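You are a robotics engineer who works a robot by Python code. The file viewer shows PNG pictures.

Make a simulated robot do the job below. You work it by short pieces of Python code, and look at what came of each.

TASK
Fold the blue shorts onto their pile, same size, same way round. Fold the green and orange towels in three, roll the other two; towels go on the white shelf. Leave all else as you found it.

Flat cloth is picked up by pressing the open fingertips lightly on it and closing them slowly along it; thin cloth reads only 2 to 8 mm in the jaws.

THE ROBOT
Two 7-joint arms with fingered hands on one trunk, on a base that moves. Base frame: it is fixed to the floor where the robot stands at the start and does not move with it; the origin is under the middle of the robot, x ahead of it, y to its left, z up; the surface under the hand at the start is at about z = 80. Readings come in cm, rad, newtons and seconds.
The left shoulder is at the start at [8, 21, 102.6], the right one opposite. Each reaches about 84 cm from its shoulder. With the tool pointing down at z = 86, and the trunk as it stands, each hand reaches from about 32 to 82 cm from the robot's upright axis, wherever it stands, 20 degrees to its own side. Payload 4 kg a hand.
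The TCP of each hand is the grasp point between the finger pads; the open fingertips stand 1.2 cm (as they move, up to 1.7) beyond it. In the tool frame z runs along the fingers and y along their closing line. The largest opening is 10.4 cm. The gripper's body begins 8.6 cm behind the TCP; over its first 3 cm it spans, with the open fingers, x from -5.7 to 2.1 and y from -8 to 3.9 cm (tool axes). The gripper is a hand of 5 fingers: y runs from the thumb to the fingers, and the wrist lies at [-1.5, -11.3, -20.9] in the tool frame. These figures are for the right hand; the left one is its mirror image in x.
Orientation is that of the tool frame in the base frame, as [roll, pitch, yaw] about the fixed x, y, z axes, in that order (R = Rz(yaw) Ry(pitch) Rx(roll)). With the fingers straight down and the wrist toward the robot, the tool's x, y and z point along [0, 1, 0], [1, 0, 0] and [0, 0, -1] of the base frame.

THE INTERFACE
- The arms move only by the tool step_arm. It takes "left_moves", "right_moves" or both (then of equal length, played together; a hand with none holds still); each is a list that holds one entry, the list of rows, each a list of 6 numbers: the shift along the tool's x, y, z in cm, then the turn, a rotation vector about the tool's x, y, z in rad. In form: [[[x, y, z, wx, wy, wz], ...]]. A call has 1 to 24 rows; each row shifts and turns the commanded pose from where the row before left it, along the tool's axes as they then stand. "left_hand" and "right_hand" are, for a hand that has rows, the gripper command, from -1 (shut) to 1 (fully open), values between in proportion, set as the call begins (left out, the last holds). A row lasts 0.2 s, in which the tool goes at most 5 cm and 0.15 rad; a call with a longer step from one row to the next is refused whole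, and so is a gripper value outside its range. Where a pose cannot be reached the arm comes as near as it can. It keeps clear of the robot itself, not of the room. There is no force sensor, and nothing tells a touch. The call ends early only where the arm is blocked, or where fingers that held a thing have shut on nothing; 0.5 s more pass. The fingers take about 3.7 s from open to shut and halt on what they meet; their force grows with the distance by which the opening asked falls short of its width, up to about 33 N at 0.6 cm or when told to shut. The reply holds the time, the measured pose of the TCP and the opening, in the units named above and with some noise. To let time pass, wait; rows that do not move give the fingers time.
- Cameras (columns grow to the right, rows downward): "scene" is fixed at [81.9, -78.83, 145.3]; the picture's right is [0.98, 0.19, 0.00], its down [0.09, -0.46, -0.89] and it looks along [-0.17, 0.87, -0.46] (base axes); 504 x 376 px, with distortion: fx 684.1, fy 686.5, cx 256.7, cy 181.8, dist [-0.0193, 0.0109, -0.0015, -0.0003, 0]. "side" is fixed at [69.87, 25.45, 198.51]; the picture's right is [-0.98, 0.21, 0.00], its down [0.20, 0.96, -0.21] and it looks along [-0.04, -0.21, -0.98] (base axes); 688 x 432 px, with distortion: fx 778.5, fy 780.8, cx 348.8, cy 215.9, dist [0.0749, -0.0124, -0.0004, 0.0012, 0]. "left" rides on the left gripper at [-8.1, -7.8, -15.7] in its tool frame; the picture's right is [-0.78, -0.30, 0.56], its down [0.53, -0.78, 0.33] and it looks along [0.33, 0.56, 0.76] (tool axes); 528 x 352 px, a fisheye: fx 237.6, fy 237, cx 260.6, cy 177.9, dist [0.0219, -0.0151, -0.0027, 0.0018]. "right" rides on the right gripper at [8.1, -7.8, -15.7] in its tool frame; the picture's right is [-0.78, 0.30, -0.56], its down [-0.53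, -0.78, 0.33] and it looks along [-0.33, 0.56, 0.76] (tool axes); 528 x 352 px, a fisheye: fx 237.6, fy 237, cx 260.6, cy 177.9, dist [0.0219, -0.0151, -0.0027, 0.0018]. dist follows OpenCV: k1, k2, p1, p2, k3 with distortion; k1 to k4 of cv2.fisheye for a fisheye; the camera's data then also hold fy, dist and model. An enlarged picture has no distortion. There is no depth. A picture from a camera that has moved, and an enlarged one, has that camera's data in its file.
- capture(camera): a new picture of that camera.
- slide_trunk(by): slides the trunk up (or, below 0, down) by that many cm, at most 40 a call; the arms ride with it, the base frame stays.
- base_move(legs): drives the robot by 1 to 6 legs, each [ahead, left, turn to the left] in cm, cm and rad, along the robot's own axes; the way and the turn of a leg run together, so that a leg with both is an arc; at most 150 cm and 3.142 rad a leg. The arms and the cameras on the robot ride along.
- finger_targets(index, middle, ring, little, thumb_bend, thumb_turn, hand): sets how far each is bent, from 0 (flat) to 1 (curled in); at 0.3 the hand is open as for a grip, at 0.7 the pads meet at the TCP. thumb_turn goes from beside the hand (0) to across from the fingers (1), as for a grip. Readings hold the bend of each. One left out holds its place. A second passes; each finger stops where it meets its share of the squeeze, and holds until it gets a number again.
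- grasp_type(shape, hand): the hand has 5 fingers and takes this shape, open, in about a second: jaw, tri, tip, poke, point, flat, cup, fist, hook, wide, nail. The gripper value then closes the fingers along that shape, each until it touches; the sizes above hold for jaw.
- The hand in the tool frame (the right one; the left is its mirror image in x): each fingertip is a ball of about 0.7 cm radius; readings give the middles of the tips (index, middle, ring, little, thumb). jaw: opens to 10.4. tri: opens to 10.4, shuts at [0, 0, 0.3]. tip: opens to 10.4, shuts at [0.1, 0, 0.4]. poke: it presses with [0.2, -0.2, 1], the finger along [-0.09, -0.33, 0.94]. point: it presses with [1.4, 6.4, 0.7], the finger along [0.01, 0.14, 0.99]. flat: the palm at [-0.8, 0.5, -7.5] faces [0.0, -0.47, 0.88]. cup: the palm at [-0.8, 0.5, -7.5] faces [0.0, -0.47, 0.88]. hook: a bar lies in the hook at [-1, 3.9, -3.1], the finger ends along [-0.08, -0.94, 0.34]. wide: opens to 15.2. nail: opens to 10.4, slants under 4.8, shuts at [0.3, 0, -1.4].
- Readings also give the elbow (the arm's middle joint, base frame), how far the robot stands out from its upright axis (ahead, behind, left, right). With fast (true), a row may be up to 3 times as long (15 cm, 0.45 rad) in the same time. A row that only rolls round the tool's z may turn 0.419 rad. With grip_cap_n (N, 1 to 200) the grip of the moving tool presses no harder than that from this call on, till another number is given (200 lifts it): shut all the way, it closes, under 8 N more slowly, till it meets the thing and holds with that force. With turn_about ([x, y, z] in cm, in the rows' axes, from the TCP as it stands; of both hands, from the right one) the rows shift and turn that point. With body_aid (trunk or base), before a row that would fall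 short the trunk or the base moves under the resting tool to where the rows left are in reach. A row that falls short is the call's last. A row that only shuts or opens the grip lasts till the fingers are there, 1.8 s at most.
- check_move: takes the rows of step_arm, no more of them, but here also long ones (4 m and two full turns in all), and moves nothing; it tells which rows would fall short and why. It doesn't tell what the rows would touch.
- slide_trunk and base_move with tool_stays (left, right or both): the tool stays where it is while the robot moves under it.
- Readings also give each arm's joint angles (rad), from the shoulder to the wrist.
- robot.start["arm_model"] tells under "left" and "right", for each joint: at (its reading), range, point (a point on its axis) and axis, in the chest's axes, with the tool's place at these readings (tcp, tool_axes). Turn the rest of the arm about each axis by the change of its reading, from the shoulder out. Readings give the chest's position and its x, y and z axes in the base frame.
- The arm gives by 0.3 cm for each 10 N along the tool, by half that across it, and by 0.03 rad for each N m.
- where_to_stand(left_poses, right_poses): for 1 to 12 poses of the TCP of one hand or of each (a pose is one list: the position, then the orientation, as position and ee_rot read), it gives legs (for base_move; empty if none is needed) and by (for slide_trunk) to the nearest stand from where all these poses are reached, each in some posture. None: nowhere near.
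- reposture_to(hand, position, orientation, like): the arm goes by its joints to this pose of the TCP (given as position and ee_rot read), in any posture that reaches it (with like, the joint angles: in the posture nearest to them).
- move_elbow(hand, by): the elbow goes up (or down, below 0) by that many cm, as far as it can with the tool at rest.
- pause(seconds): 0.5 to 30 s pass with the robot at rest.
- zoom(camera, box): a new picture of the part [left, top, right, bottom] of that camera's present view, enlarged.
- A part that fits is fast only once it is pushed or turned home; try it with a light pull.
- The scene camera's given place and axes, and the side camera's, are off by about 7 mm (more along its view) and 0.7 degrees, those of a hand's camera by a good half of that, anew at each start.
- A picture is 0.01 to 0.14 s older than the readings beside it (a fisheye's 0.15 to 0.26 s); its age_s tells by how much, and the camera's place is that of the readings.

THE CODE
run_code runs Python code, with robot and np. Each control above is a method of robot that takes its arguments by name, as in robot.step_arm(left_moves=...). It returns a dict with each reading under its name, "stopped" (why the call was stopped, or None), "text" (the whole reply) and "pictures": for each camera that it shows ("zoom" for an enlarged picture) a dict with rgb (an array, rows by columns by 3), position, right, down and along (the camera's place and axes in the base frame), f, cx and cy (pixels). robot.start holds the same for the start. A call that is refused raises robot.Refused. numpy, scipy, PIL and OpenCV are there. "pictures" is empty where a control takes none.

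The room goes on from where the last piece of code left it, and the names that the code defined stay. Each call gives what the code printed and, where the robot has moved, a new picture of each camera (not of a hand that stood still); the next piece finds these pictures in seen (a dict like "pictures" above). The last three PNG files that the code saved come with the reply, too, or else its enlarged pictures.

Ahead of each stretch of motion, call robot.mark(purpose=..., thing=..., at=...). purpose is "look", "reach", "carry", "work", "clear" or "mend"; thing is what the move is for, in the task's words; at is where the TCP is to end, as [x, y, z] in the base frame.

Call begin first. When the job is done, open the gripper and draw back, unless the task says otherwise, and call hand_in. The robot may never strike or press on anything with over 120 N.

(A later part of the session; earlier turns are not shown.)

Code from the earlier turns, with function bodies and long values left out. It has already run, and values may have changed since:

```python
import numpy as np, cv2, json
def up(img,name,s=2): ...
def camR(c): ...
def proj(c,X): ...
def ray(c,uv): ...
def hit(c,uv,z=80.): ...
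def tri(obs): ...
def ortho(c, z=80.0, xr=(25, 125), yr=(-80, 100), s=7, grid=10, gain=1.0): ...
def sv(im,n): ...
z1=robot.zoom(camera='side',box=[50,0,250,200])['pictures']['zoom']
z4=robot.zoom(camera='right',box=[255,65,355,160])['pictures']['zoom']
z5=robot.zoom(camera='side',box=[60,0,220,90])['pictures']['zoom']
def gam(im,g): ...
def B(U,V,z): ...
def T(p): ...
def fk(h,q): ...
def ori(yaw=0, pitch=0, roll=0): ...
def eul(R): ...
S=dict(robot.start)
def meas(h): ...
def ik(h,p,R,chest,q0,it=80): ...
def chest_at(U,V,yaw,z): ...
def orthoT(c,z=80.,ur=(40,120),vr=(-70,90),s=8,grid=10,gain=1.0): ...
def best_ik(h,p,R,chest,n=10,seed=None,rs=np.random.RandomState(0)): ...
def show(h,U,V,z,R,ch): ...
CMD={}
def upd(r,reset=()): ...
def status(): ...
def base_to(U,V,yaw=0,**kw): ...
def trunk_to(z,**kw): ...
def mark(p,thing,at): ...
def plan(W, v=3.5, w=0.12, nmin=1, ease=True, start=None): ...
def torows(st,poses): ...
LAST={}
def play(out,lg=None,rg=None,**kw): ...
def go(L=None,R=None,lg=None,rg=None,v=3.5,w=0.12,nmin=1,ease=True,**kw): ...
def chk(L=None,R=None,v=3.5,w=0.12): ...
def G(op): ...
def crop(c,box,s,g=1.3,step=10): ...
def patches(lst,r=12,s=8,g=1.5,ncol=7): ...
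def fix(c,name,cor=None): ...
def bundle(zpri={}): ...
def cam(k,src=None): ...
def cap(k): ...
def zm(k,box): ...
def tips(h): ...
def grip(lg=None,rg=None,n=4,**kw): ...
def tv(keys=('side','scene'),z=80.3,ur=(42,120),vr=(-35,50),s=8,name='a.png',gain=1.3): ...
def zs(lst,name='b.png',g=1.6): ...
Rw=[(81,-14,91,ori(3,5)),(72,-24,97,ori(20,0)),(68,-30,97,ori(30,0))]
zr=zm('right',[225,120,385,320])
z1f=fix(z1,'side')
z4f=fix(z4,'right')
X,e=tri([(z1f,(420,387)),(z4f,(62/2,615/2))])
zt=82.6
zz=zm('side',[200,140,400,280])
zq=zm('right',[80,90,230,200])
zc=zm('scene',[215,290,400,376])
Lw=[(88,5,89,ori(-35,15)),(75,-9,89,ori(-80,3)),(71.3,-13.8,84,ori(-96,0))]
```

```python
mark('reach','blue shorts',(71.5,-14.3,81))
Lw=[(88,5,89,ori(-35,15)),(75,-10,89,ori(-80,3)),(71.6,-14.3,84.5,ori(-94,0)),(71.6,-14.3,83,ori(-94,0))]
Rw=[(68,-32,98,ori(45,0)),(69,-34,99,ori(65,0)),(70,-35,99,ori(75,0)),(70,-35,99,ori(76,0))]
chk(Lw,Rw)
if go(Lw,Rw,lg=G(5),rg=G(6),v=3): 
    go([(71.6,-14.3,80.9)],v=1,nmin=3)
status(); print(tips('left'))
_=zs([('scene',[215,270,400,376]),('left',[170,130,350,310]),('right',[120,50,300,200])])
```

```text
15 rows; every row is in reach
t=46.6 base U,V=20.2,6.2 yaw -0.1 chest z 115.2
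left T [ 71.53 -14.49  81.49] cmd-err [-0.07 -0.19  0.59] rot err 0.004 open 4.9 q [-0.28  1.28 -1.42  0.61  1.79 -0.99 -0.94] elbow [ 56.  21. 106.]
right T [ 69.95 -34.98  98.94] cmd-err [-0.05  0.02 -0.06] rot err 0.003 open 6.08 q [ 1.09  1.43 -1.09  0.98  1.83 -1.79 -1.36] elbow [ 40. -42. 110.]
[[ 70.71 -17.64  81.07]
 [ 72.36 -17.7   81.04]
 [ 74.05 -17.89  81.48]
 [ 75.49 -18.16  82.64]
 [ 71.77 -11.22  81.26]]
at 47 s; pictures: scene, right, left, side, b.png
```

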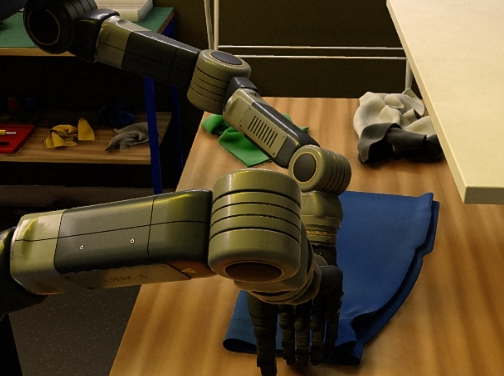

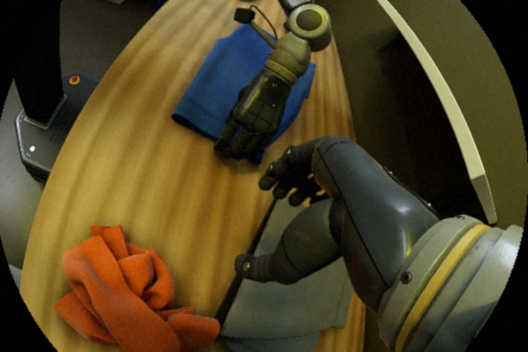

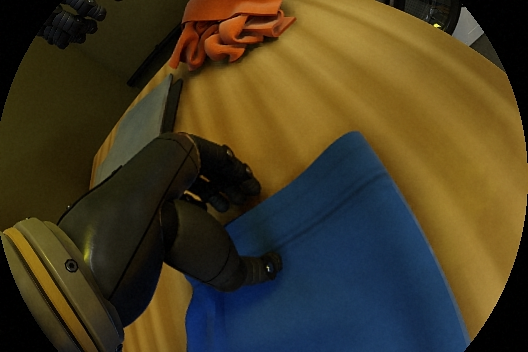

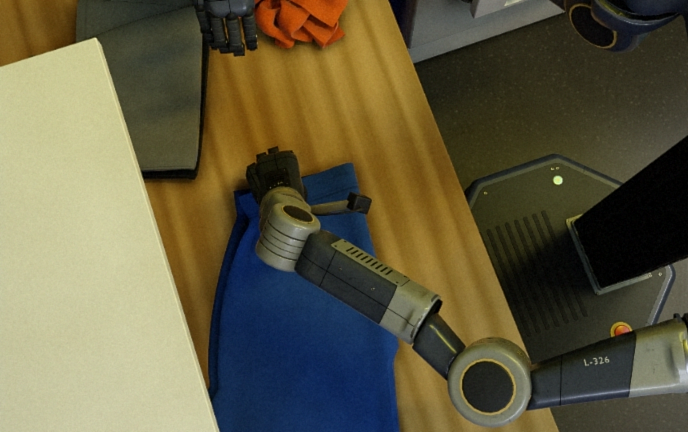

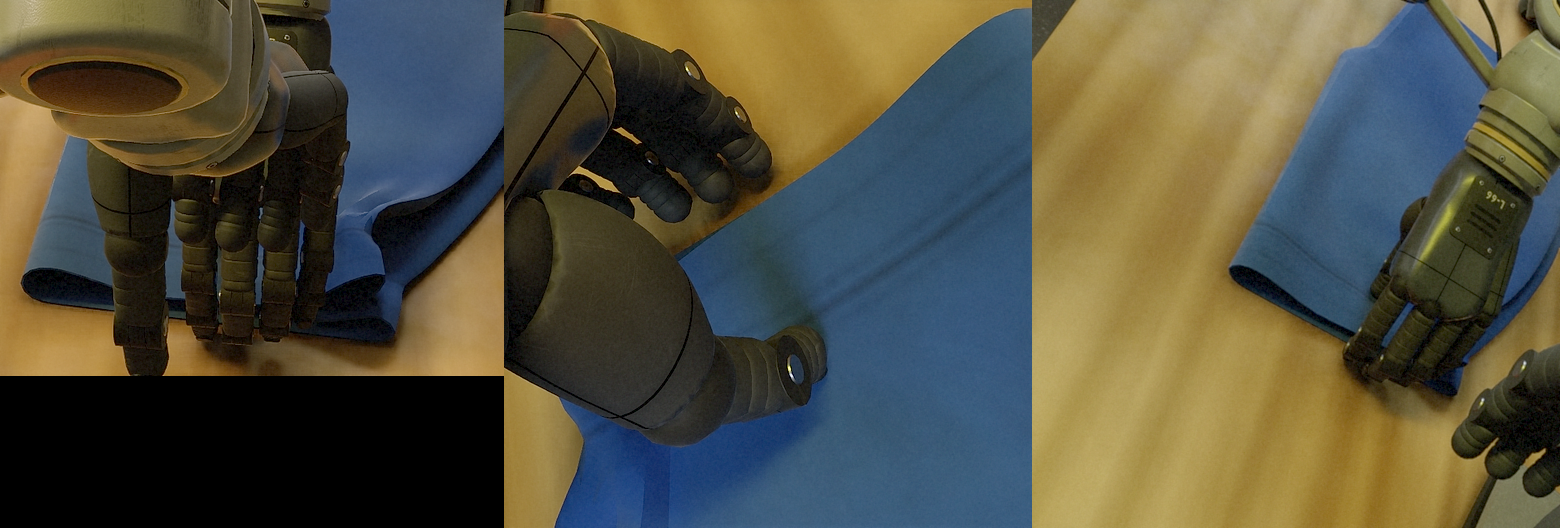

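```python
go([(71.6,-14.2,80.85,ori(-94,-4))],v=1,nmin=1,ease=False); print(tips('left'))
grip(-1,None,2); status(); print(S['left_fingertips'])
_=zs([('side',[200,120,400,260]),('left',[170,130,350,310]),('right',[150,70,290,190])])
```

```text
[[ 70.73 -17.65  80.8 ]
 [ 72.38 -17.7   80.77]
 [ 74.07 -17.91  81.2 ]
 [ 75.5  -18.25  82.35]
 [ 71.76 -11.25  81.4 ]]
t=50.7 base U,V=20.2,6.2 yaw -0.1 chest z 115.2
left T [ 71.61 -14.34  81.35] cmd-err [ 0.01 -0.14  0.5 ] rot err 0.006 open 0.0 q [-0.32  1.31 -1.44  0.56  1.77 -1.02 -0.91] elbow [ 56.  20. 107.]
right T [ 70.   -34.96  98.92] cmd-err [-0.    0.04 -0.08] rot err 0.002 open 6.08 q [ 1.09  1.43 -1.09  0.97  1.83 -1.79 -1.36] elbow [ 40. -42. 110.]
[[-0.65, -0.12, 0.25], [1.0, 0.04, 0.37], [2.84, -0.02, -0.06], [4.33, 0.13, -1.22], [-0.05, -1.75, 0.17]]
at 51 s; pictures: scene, left, side, b.png
```

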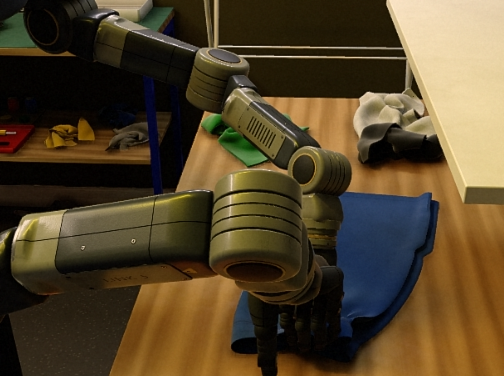

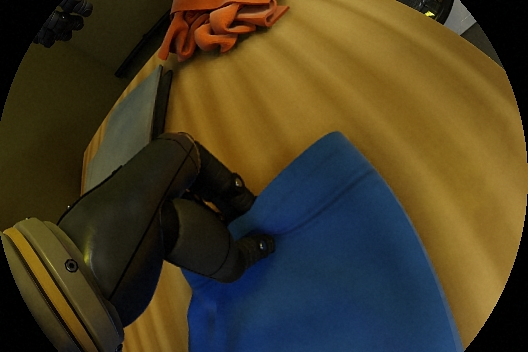

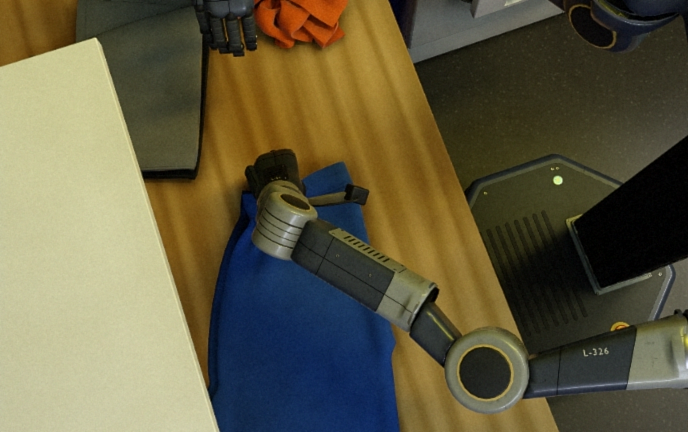

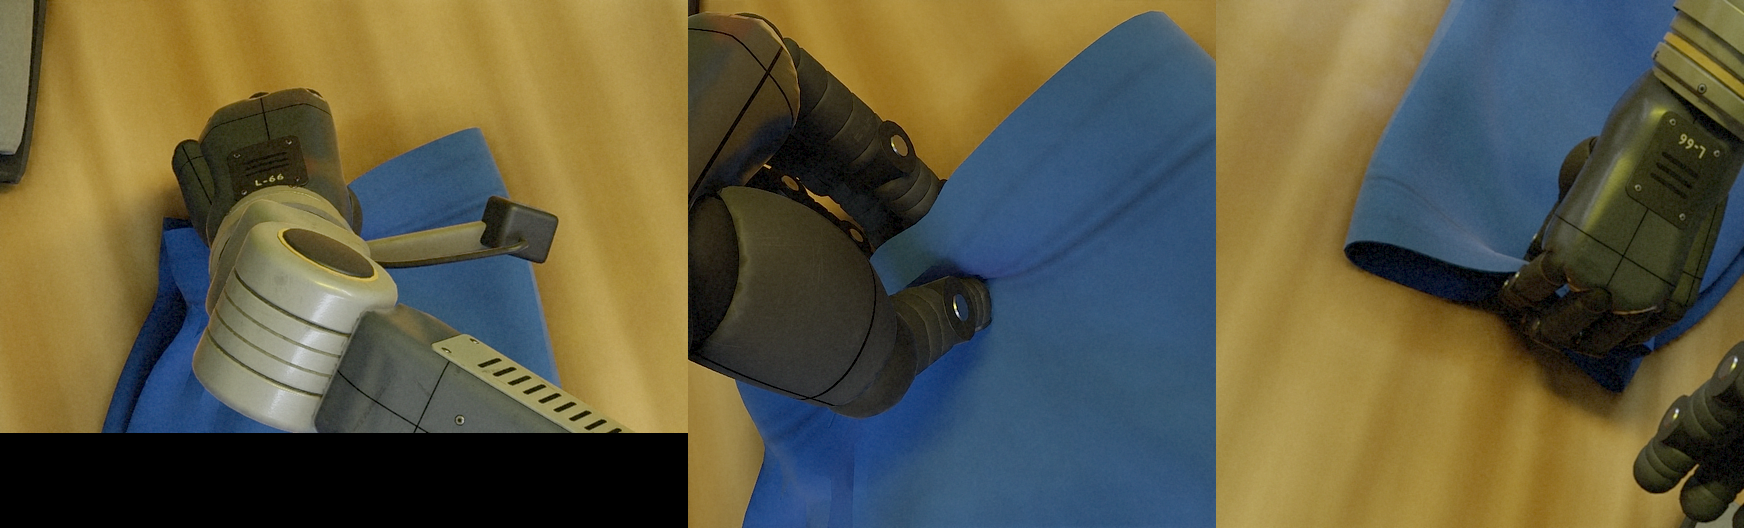

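```python
mark('work','blue shorts',(76.2,28,83.5))
go([(71.9,-11.5,87,ori(-94,-2)),(72.7,-4,95.5,ori(-95,5)),(73.6,5,99.5,ori(-96,12))],v=2.5); status()
_=zs([('side',[200,150,440,400]),('right',[120,0,330,190])])
```

```text
t=53.7 base U,V=20.2,6.2 yaw -0.1 chest z 115.2
left T [73.58  4.9  99.42] cmd-err [-0.02 -0.1  -0.08] rot err 0.005 open 0.0 q [ 0.39  1.43 -1.25  1.12  2.02 -1.31 -1.01] elbow [ 55.  40. 110.]
right T [ 70.05 -35.01  98.87] cmd-err [ 0.05 -0.01 -0.13] rot err 0.002 open 6.08 q [ 1.09  1.43 -1.09  0.98  1.83 -1.79 -1.36] elbow [ 40. -42. 110.]
at 54 s; pictures: scene, left, side, b.png
```

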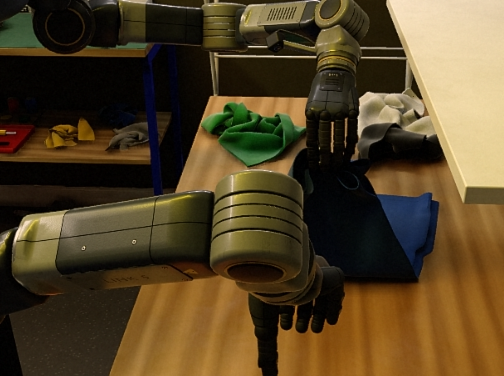

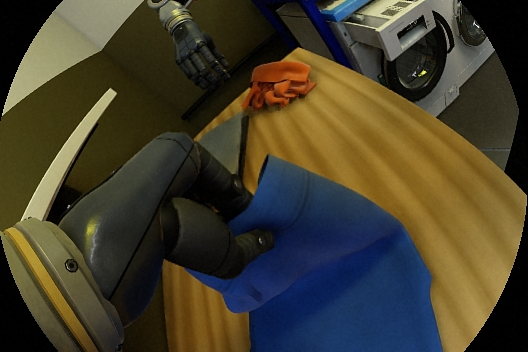

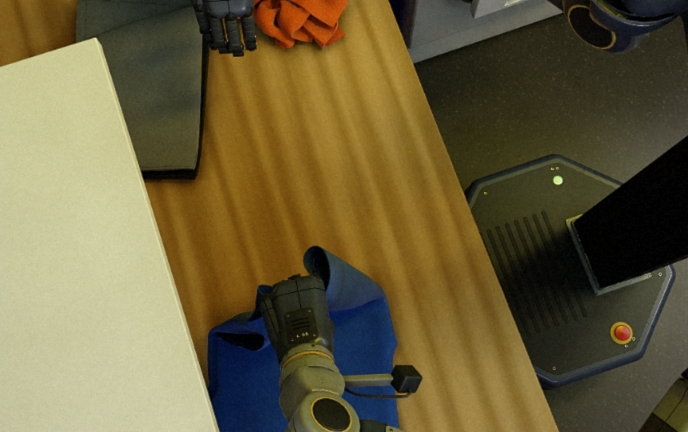

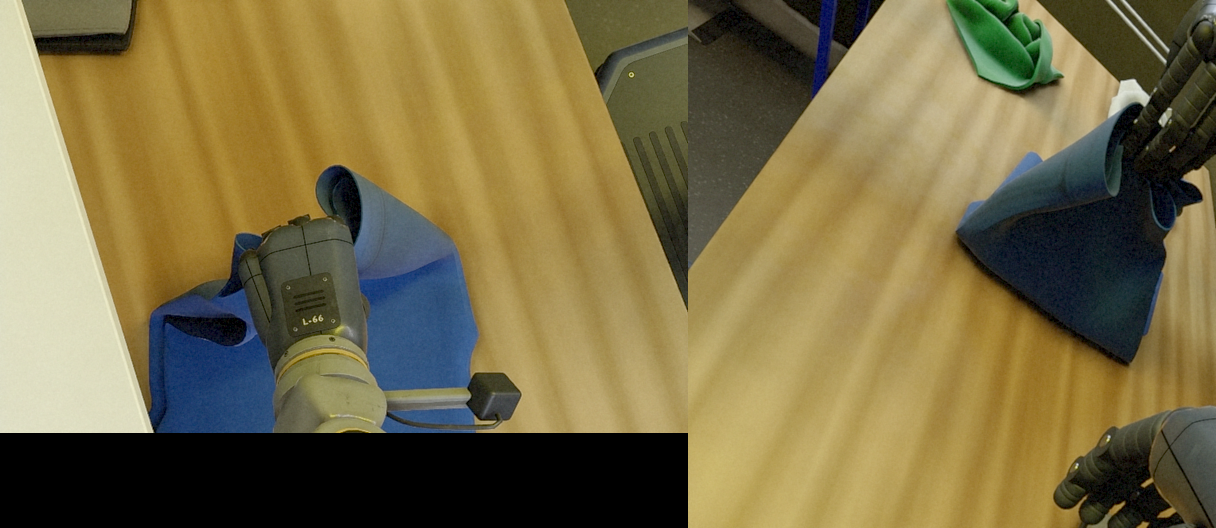

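```python
go([(74.6,14,98.5,ori(-96,22)),(75.6,23,92.5,ori(-96,33)),(76.1,27,86.5,ori(-96,40))],v=2.3); status()
tv(('side','scene','right'),z=81,ur=(52,104),vr=(-5,42),s=10,gain=1.6)
_=zs([('scene',[270,140,450,290]),('left',[150,100,450,352]),('right',[160,0,300,110])])
```

```text
t=58.1 base U,V=20.2,6.2 yaw -0.1 chest z 115.1
left T [76.1  26.97 86.4 ] cmd-err [-0.   -0.03 -0.1 ] rot err 0.002 open 0.0 q [ 0.5   1.17 -1.05  0.22  2.21 -1.88 -1.96] elbow [ 51.  42. 103.]
right T [ 70.04 -34.96  98.9 ] cmd-err [ 0.04  0.04 -0.1 ] rot err 0.002 open 6.08 q [ 1.09  1.44 -1.09  0.97  1.84 -1.79 -1.36] elbow [ 40. -42. 110.]
at 58 s; pictures: scene, left, side, a.png, b.png
```

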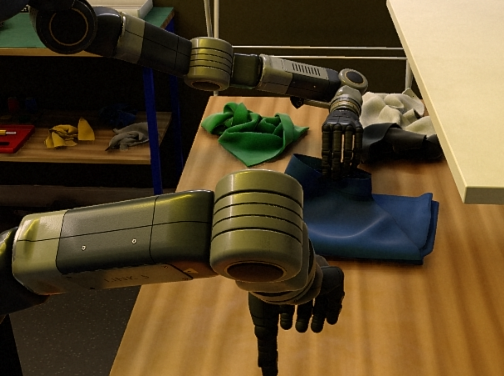

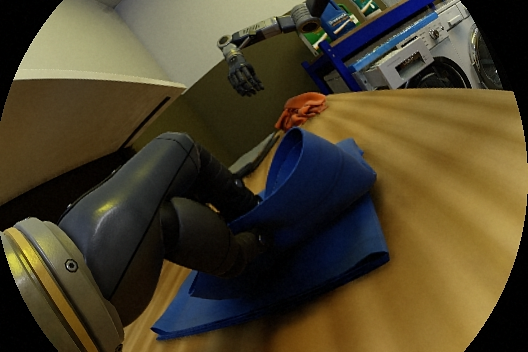

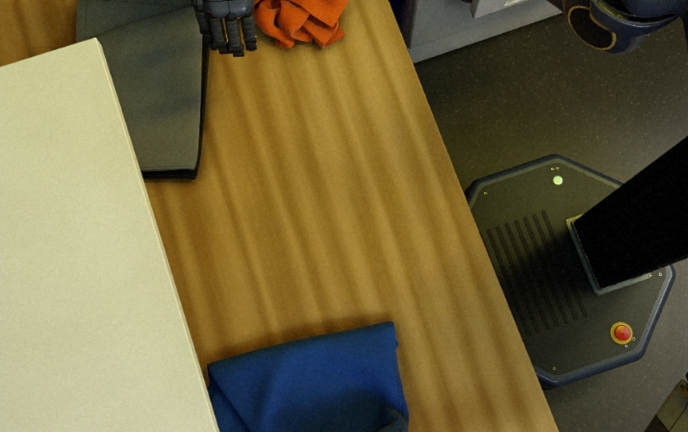

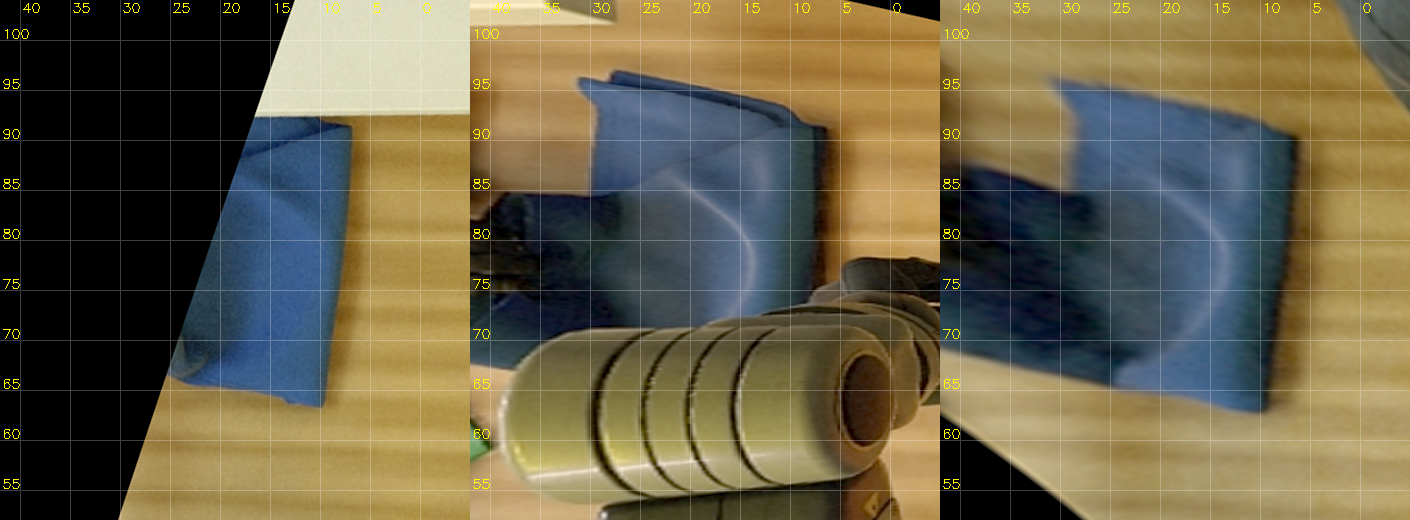

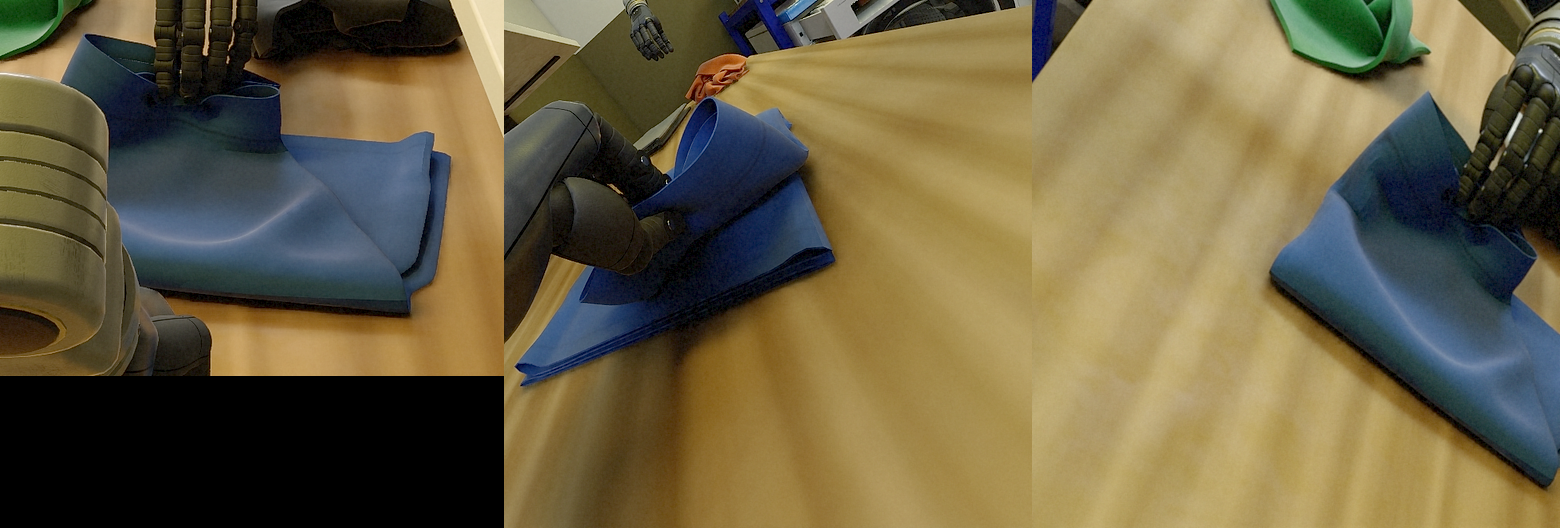

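```python
Lw=[(76.4,30,84.5,ori(-96,36))]
chk(Lw+[(76.5,33,84,ori(-92,25)),(76.5,39,84.5,ori(-85,10)),(75,40,92,ori(-70,5))])
go(Lw,v=1.2); 
mark('clear','blue shorts',(75,40,92))
grip(G(5),None,1); status(); print(tips('left'))
_=zs([('scene',[270,140,450,290]),('left',[150,100,450,352]),('right',[160,0,300,110])])
```

```text
9 rows; left hand would fall short: row 2 (row 2: joint 4 at its end (1 is at the shoulder); short by 1.3 cm and 0.035 rad; another posture of the arm reaches the last pose; with body_aid the robot looks for a place from which the rows are in reach)
t=61.2 base U,V=20.2,6.2 yaw -0.1 chest z 115.1
left T [76.16 28.77 85.19] cmd-err [-0.24 -1.23  0.69] rot err 0.024 open 5.1 q [ 0.47  1.21 -1.07  0.09  2.17 -1.92 -2.04] elbow [ 52.  41. 104.]
right T [ 70.04 -34.95  98.9 ] cmd-err [ 0.04  0.05 -0.1 ] rot err 0.002 open 6.08 q [ 1.09  1.44 -1.09  0.97  1.84 -1.79 -1.36] elbow [ 40. -42. 110.]
[[75.3  25.98 86.78]
 [76.99 25.95 86.82]
 [78.61 25.96 87.16]
 [80.21 26.3  88.24]
 [76.4  31.21 82.84]]
at 62 s; pictures: scene, left, side, b.png
```

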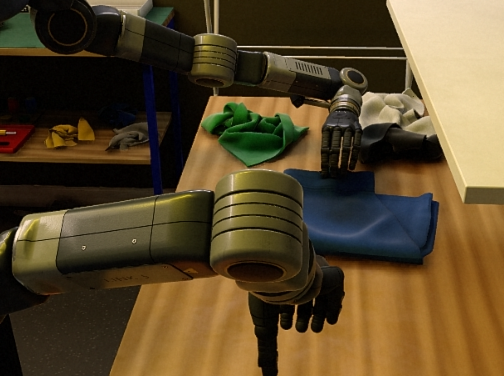

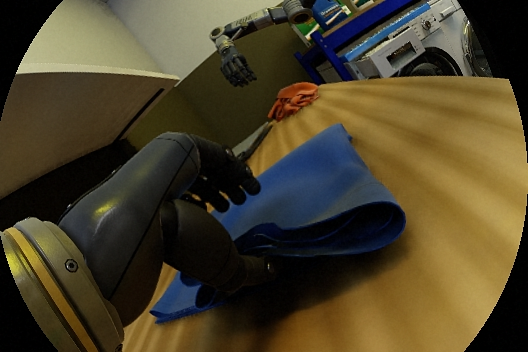

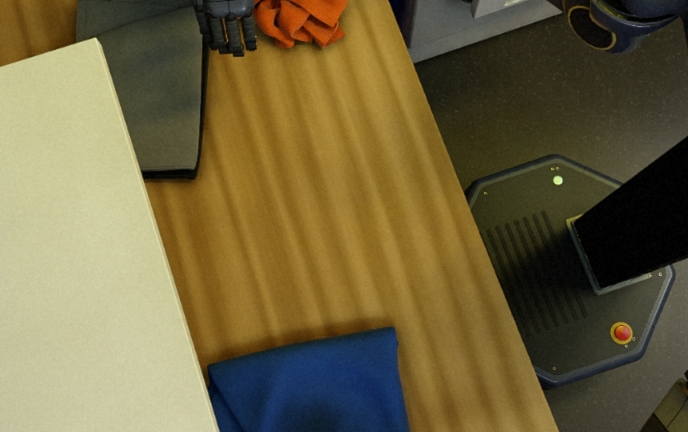

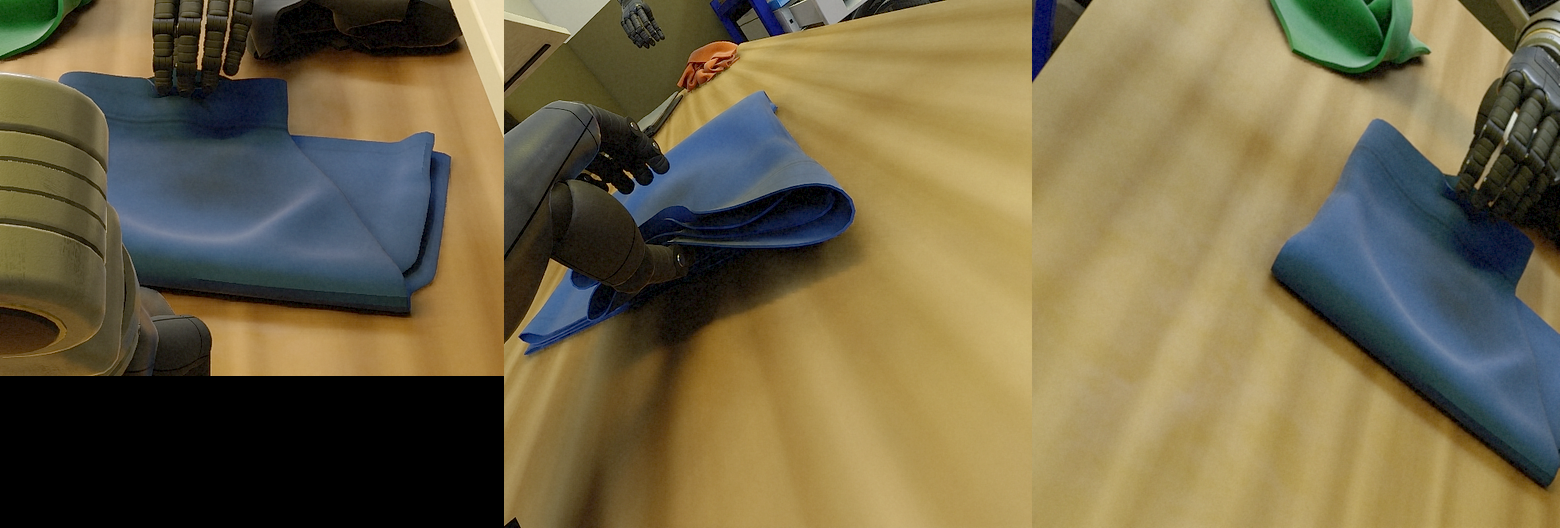

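```python
CMD['left']=(CMD['left'][0],CMD['left'][1])
Lw=[(75.8,33.5,84.4,ori(-90,22)),(75,38,85.5,ori(-80,12)),(71,38,94,ori(-55,5)),(66,34,99,ori(-25,0))]
chk(Lw)
go(Lw,v=2.5); status()
tv(('side','scene','right','left'),z=81,ur=(52,104),vr=(-5,45),s=11,gain=1.6)
_=zs([('scene',[270,140,450,290]),('left',[200,30,450,230]),('right',[160,0,300,110])])
```

```text
14 rows; every row is in reach
t=65.5 base U,V=20.2,6.2 yaw -0.1 chest z 115.1
left T [65.82 33.17 99.6 ] cmd-err [-0.18 -0.83  0.6 ] rot err 0.024 open 5.07 q [ 1.38  1.54 -1.34  1.93  1.57 -1.14  0.13] elbow [ 32.  57. 114.]
right T [ 70.03 -34.93  98.91] cmd-err [ 0.03  0.07 -0.09] rot err 0.002 open 6.08 q [ 1.09  1.44 -1.09  0.97  1.84 -1.8  -1.36] elbow [ 40. -42. 110.]
at 66 s; pictures: scene, left, side, a.png, b.png
```

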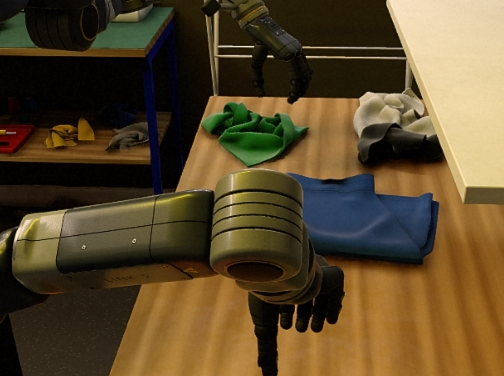

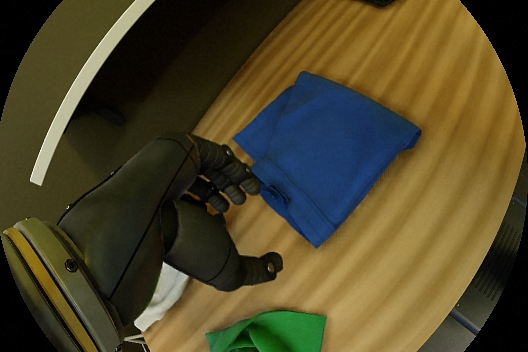

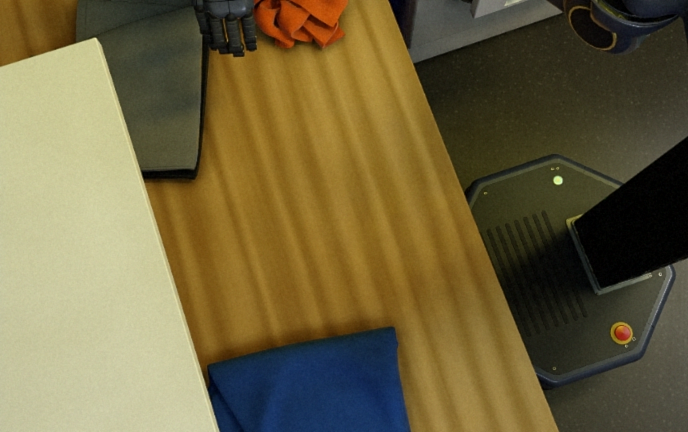

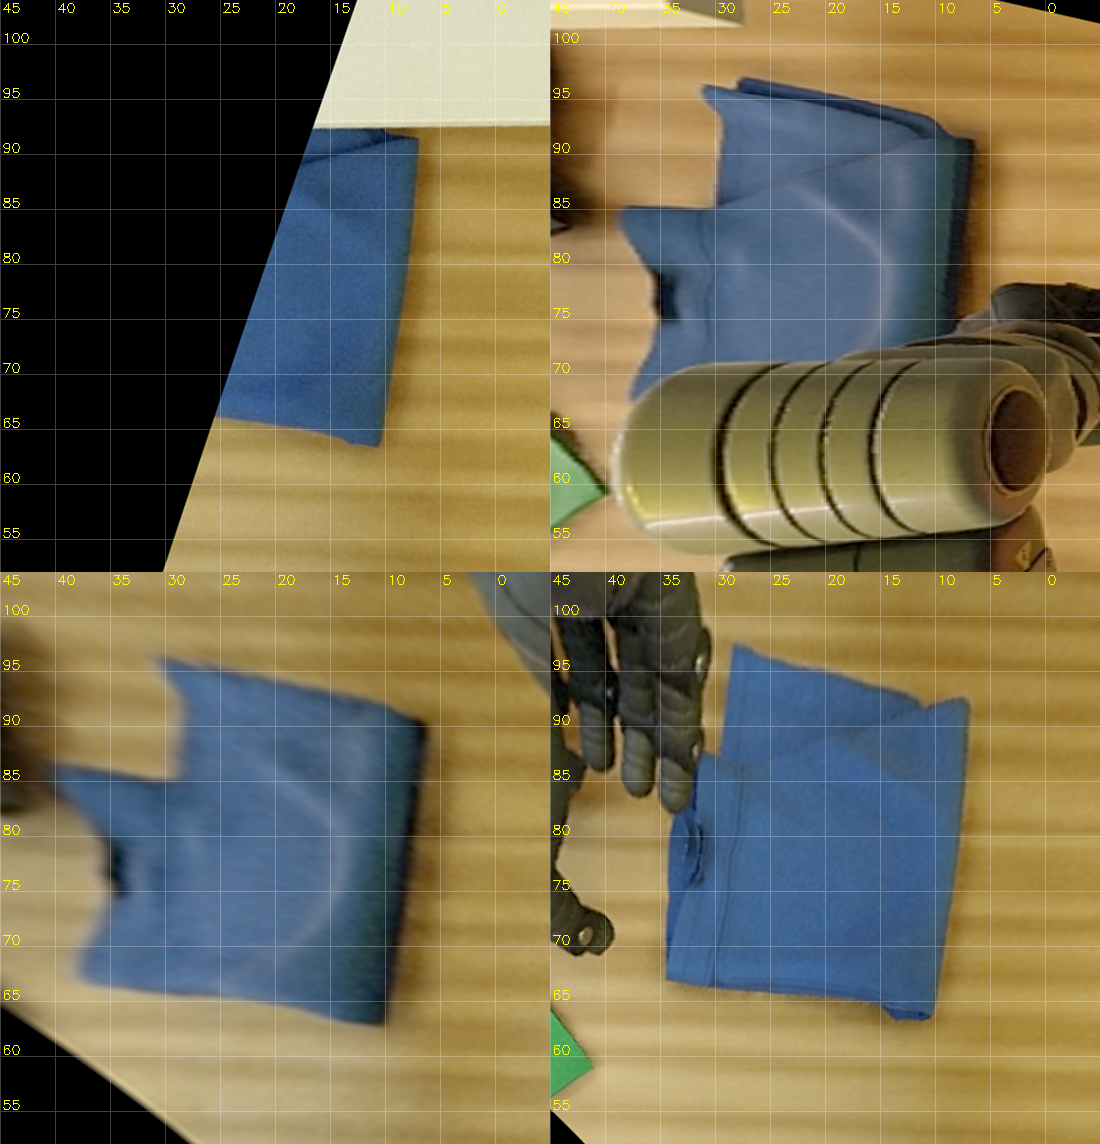

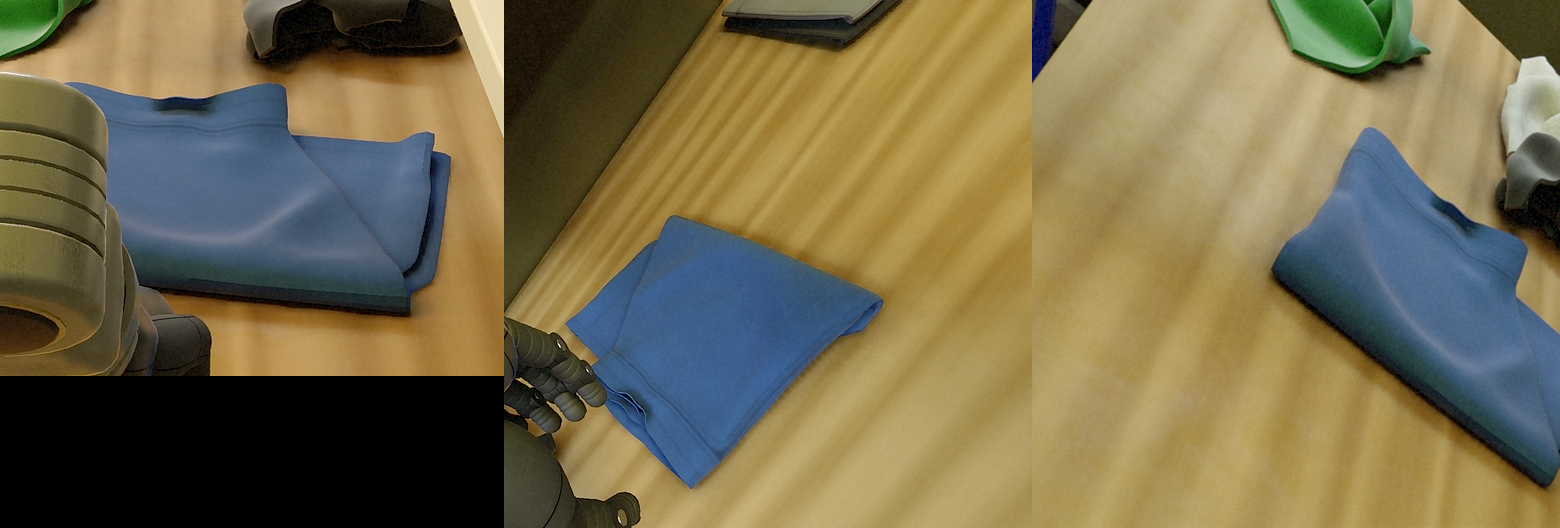

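```python
CMD['left']=meas('left')
_play=play
def play(out,lg=None,rg=None,**kw):
    ok=_play(out,lg,rg,**kw)
    r=LAST['r']; ex=[k for k in r if k not in robot.start and k!='pictures']
    if ex: print('extra:',{k:r[k] for k in ex})
    if ok and 'short' in r['text']:
        print('fell short'); ok=False
        for h in out:
            if h+' hand' in r['text']: CMD[h]=meas(h)
    return ok
mark('reach','blue shorts',(76.9,11.5,81.3))
Rw=[(74,-8,95,ori(80,3)),(76.6,9,89,ori(83,7)),(76.9,11.5,85.5,ori(83,7))]
chk(R=Rw+[(76.9,11.5,81.3,ori(83,7)),(77,20,100,ori(83,20)),(76,10,112,ori(60,40)),(76,-30,114,ori(0,55))])
```

```text
39 rows; every row is in reach
at 66 s; pictures: scene, side
```

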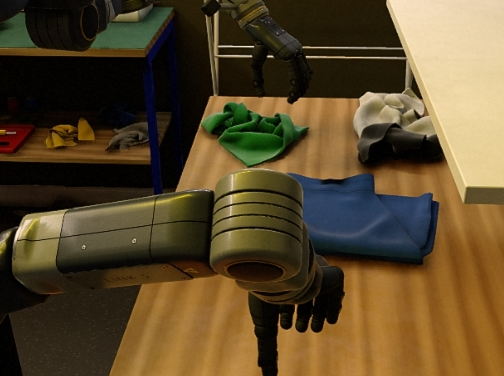

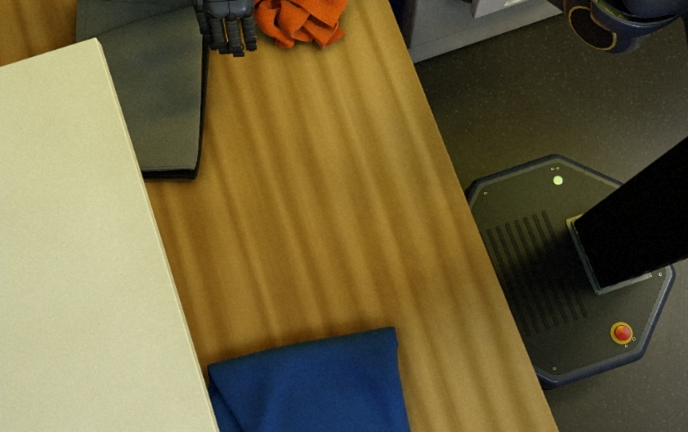

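```python
if go(R=Rw,rg=G(6.3),v=3.5): go(R=[(76.9,11.4,81.3,ori(83,7))],v=1.2,nmin=3)
status(); print(tips('right'))
a=zm('right',[170,130,370,330])
grip(None,-1,3); status(); print(S['right_fingertips'])
b=zm('right',[170,130,370,330]); c=zm('left',[270,50,450,230])
sv(np.hstack([gam(x['rgb'],1.7) for x in (a,b,c)]),'a.png')
```

```text
extra: {"right joints allow a turn about the tool's z of": [3.142, -0.698]}
extra: {"right joints allow a turn about the tool's z of": [2.967, -0.698]}
t=71.5 base U,V=20.2,6.2 yaw -0.1 chest z 115.2
left T [65.76 33.26 99.59] cmd-err [-0.06  0.1  -0.01] rot err 0.000 open 5.07 q [ 1.38  1.54 -1.34  1.93  1.56 -1.14  0.13] elbow [ 32.  57. 114.]
right T [76.93 11.48 81.65] cmd-err [0.03 0.08 0.35] rot err 0.004 open 6.33 q [ 0.21  1.11 -1.26  0.93  1.63 -1.02 -0.98] elbow [ 54. -22. 101.]
[[76.79 15.48 81.69]
 [78.48 15.14 81.71]
 [80.16 14.92 82.11]
 [81.63 14.94 83.38]
 [76.42  7.56 80.82]]
t=75.0 base U,V=20.2,6.2 yaw -0.1 chest z 115.2
left T [65.7  33.26 99.63] cmd-err [-0.12  0.09  0.03] rot err 0.002 open 5.07 q [ 1.38  1.54 -1.34  1.93  1.56 -1.14  0.13] elbow [ 32.  57. 114.]
right T [76.94 11.64 81.84] cmd-err [0.04 0.24 0.54] rot err 0.012 open 0.0 q [ 0.21  1.11 -1.25  0.94  1.64 -1.02 -0.99] elbow [ 54. -22. 101.]
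[[0.64, 0.29, 0.44], [-1.17, 0.02, 0.43], [-2.74, -0.18, 0.01], [-4.26, 0.19, -1.19], [0.58, -1.78, 0.2]]
at 76 s; pictures: scene, right, side, a.png
```

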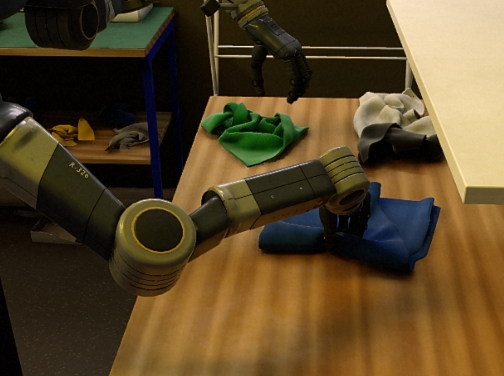

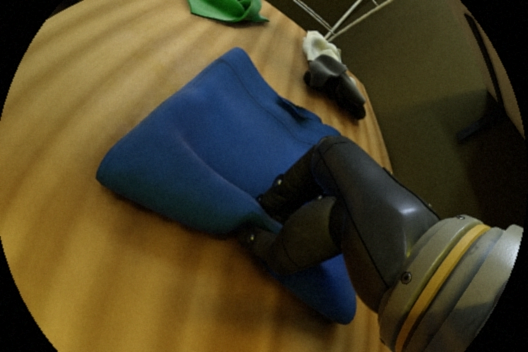

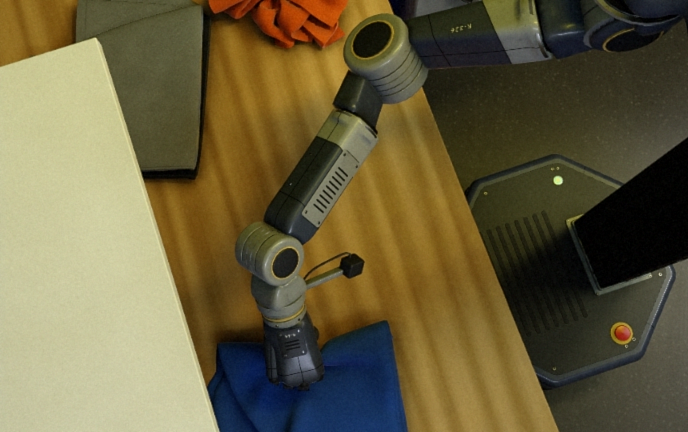

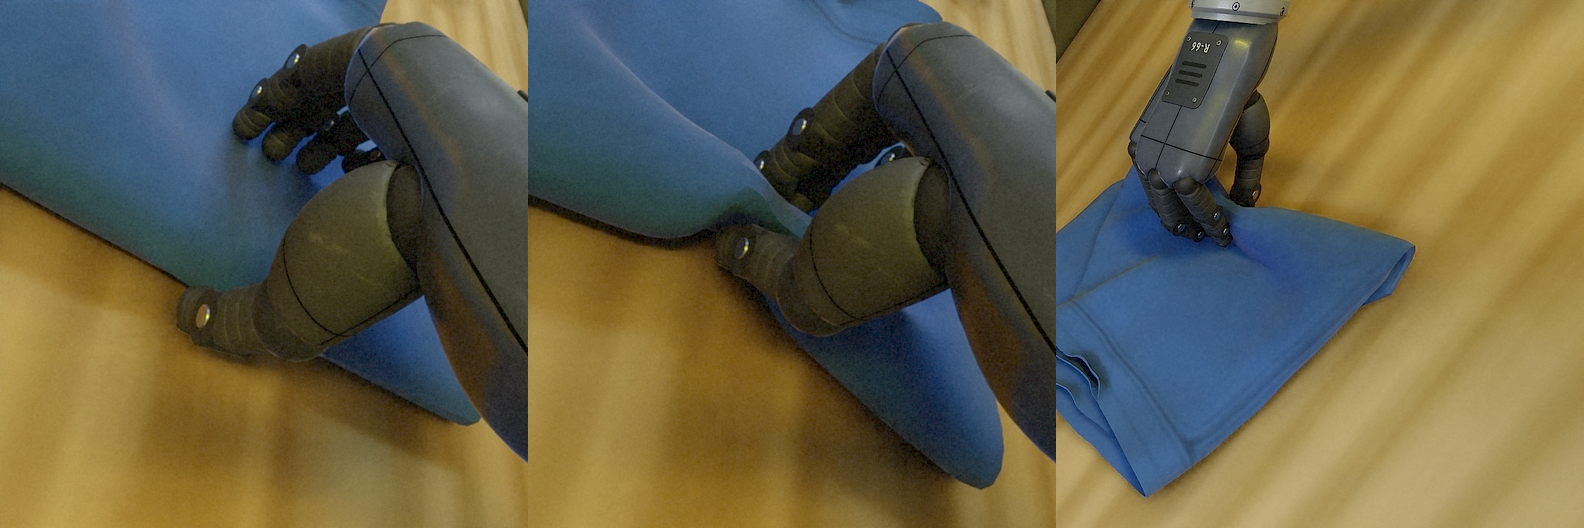

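```python
def play(out,lg=None,rg=None,**kw):
    ok=_play(out,lg,rg,**kw)
    r=LAST['r']; ex=[k for k in r if k not in robot.start and k!='pictures' and 'allow a turn' not in k]
    if ex: print('extra:',{k:r[k] for k in ex})
    if ok and 'short' in r['text']:
        print('fell short'); ok=False
        for h in out:
            if h+' hand' in r['text']: CMD[h]=meas(h)
    return ok
mark('carry','blue shorts',(83,-35.5,85))
Rw=[(76,12,90,ori(83,12)),(74,10,102,ori(75,25)),(73,0,111,ori(50,35))]
chk(R=Rw); go(R=Rw,v=2.5,w=0.09); status()
_=zs([('scene',[200,0,450,290]),('left',[230,0,450,200]),('right',[100,100,420,352])])
```

```text
12 rows; every row is in reach
t=80.4 base U,V=20.2,6.2 yaw -0.1 chest z 115.2
left T [65.8  33.2  99.61] cmd-err [-0.03  0.03  0.01] rot err 0.000 open 5.07 q [ 1.38  1.54 -1.34  1.93  1.56 -1.14  0.13] elbow [ 32.  57. 114.]
right T [ 72.93   0.07 110.88] cmd-err [-0.07  0.07 -0.12] rot err 0.006 open 0.0 q [ 0.86  1.26 -1.06  1.86  1.41 -0.88 -0.02] elbow [ 45. -38. 105.]
at 81 s; pictures: scene, right, side, b.png
```

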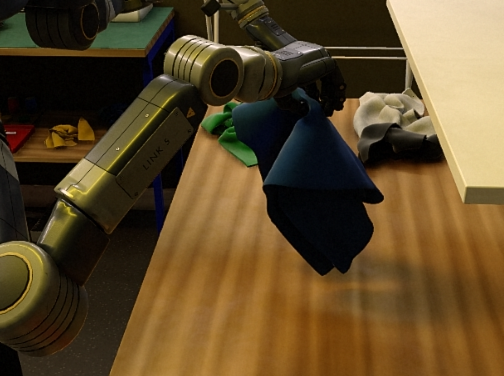

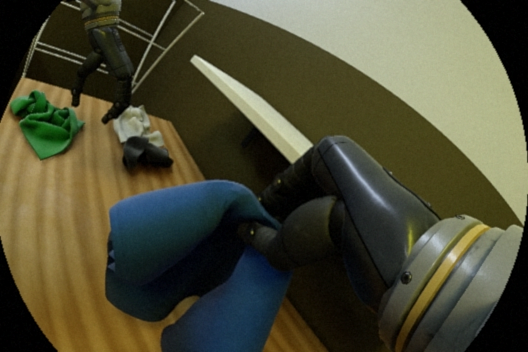

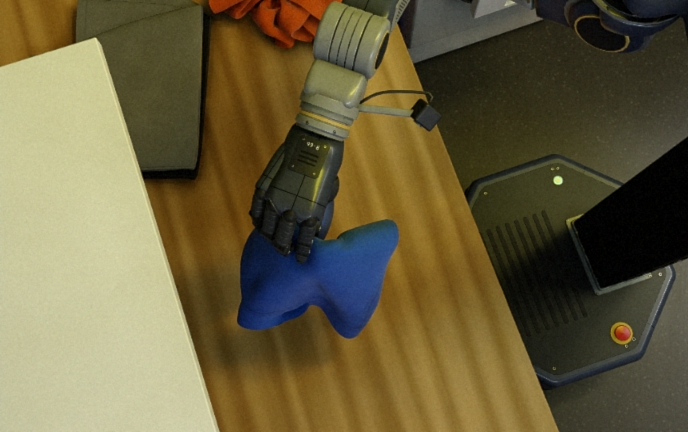

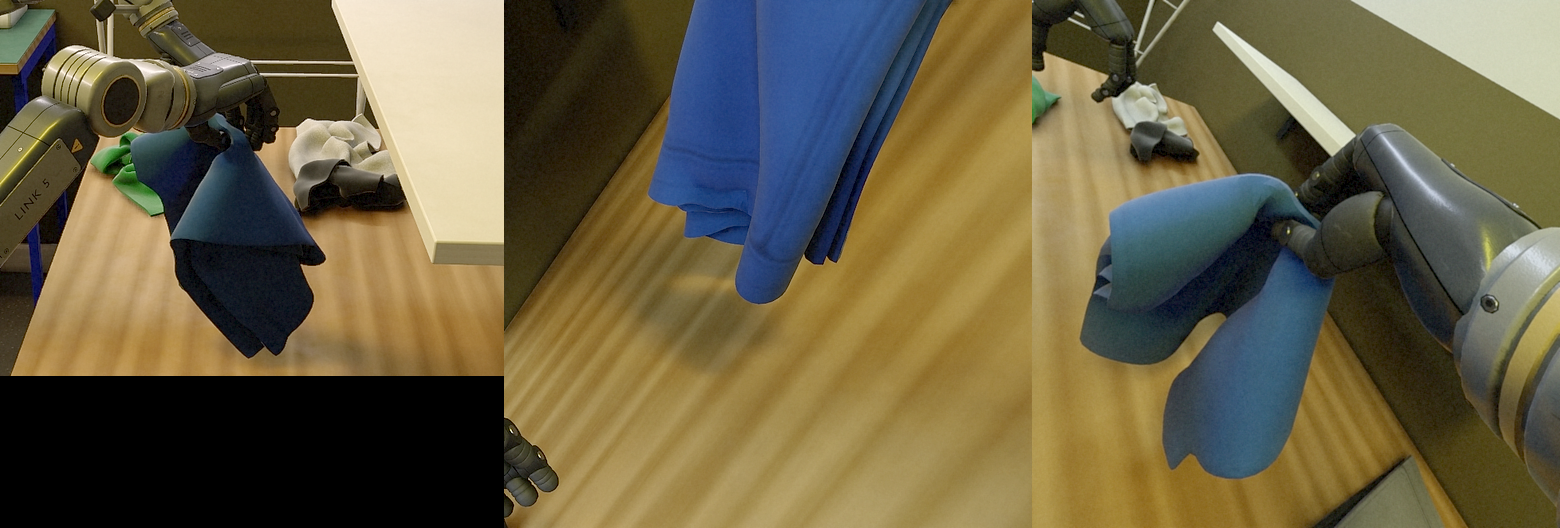

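```python
mark('carry','blue shorts',(56,4,82.5))
Rw=[(80,0,112,ori(15,40)),(83.5,0,110,ori(-8,42)),(77,1,103,ori(-8,42)),(67,2.4,94,ori(-8,33)),(60,3.4,88,ori(-8,20))]
chk(R=Rw+[(55,4,83,ori(-8,8))]); go(R=Rw,v=2.5,w=0.1); status()
_=zs([('scene',[180,150,420,330]),('left',[300,40,500,240]),('side',[200,150,500,420])])
```

```text
22 rows; every row is in reach
t=88.6 base U,V=20.2,6.2 yaw -0.1 chest z 115.2
left T [65.79 33.26 99.59] cmd-err [-0.03  0.09 -0.01] rot err 0.002 open 5.07 q [ 1.38  1.54 -1.34  1.93  1.56 -1.14  0.13] elbow [ 32.  57. 114.]
right T [59.97  3.46 87.9 ] cmd-err [-0.03  0.06 -0.1 ] rot err 0.004 open 0.0 q [ 0.33  0.73 -1.69  2.11 -0.3  -1.95  1.43] elbow [ 47. -23.  93.]
at 89 s; pictures: scene, right, side, b.png
```

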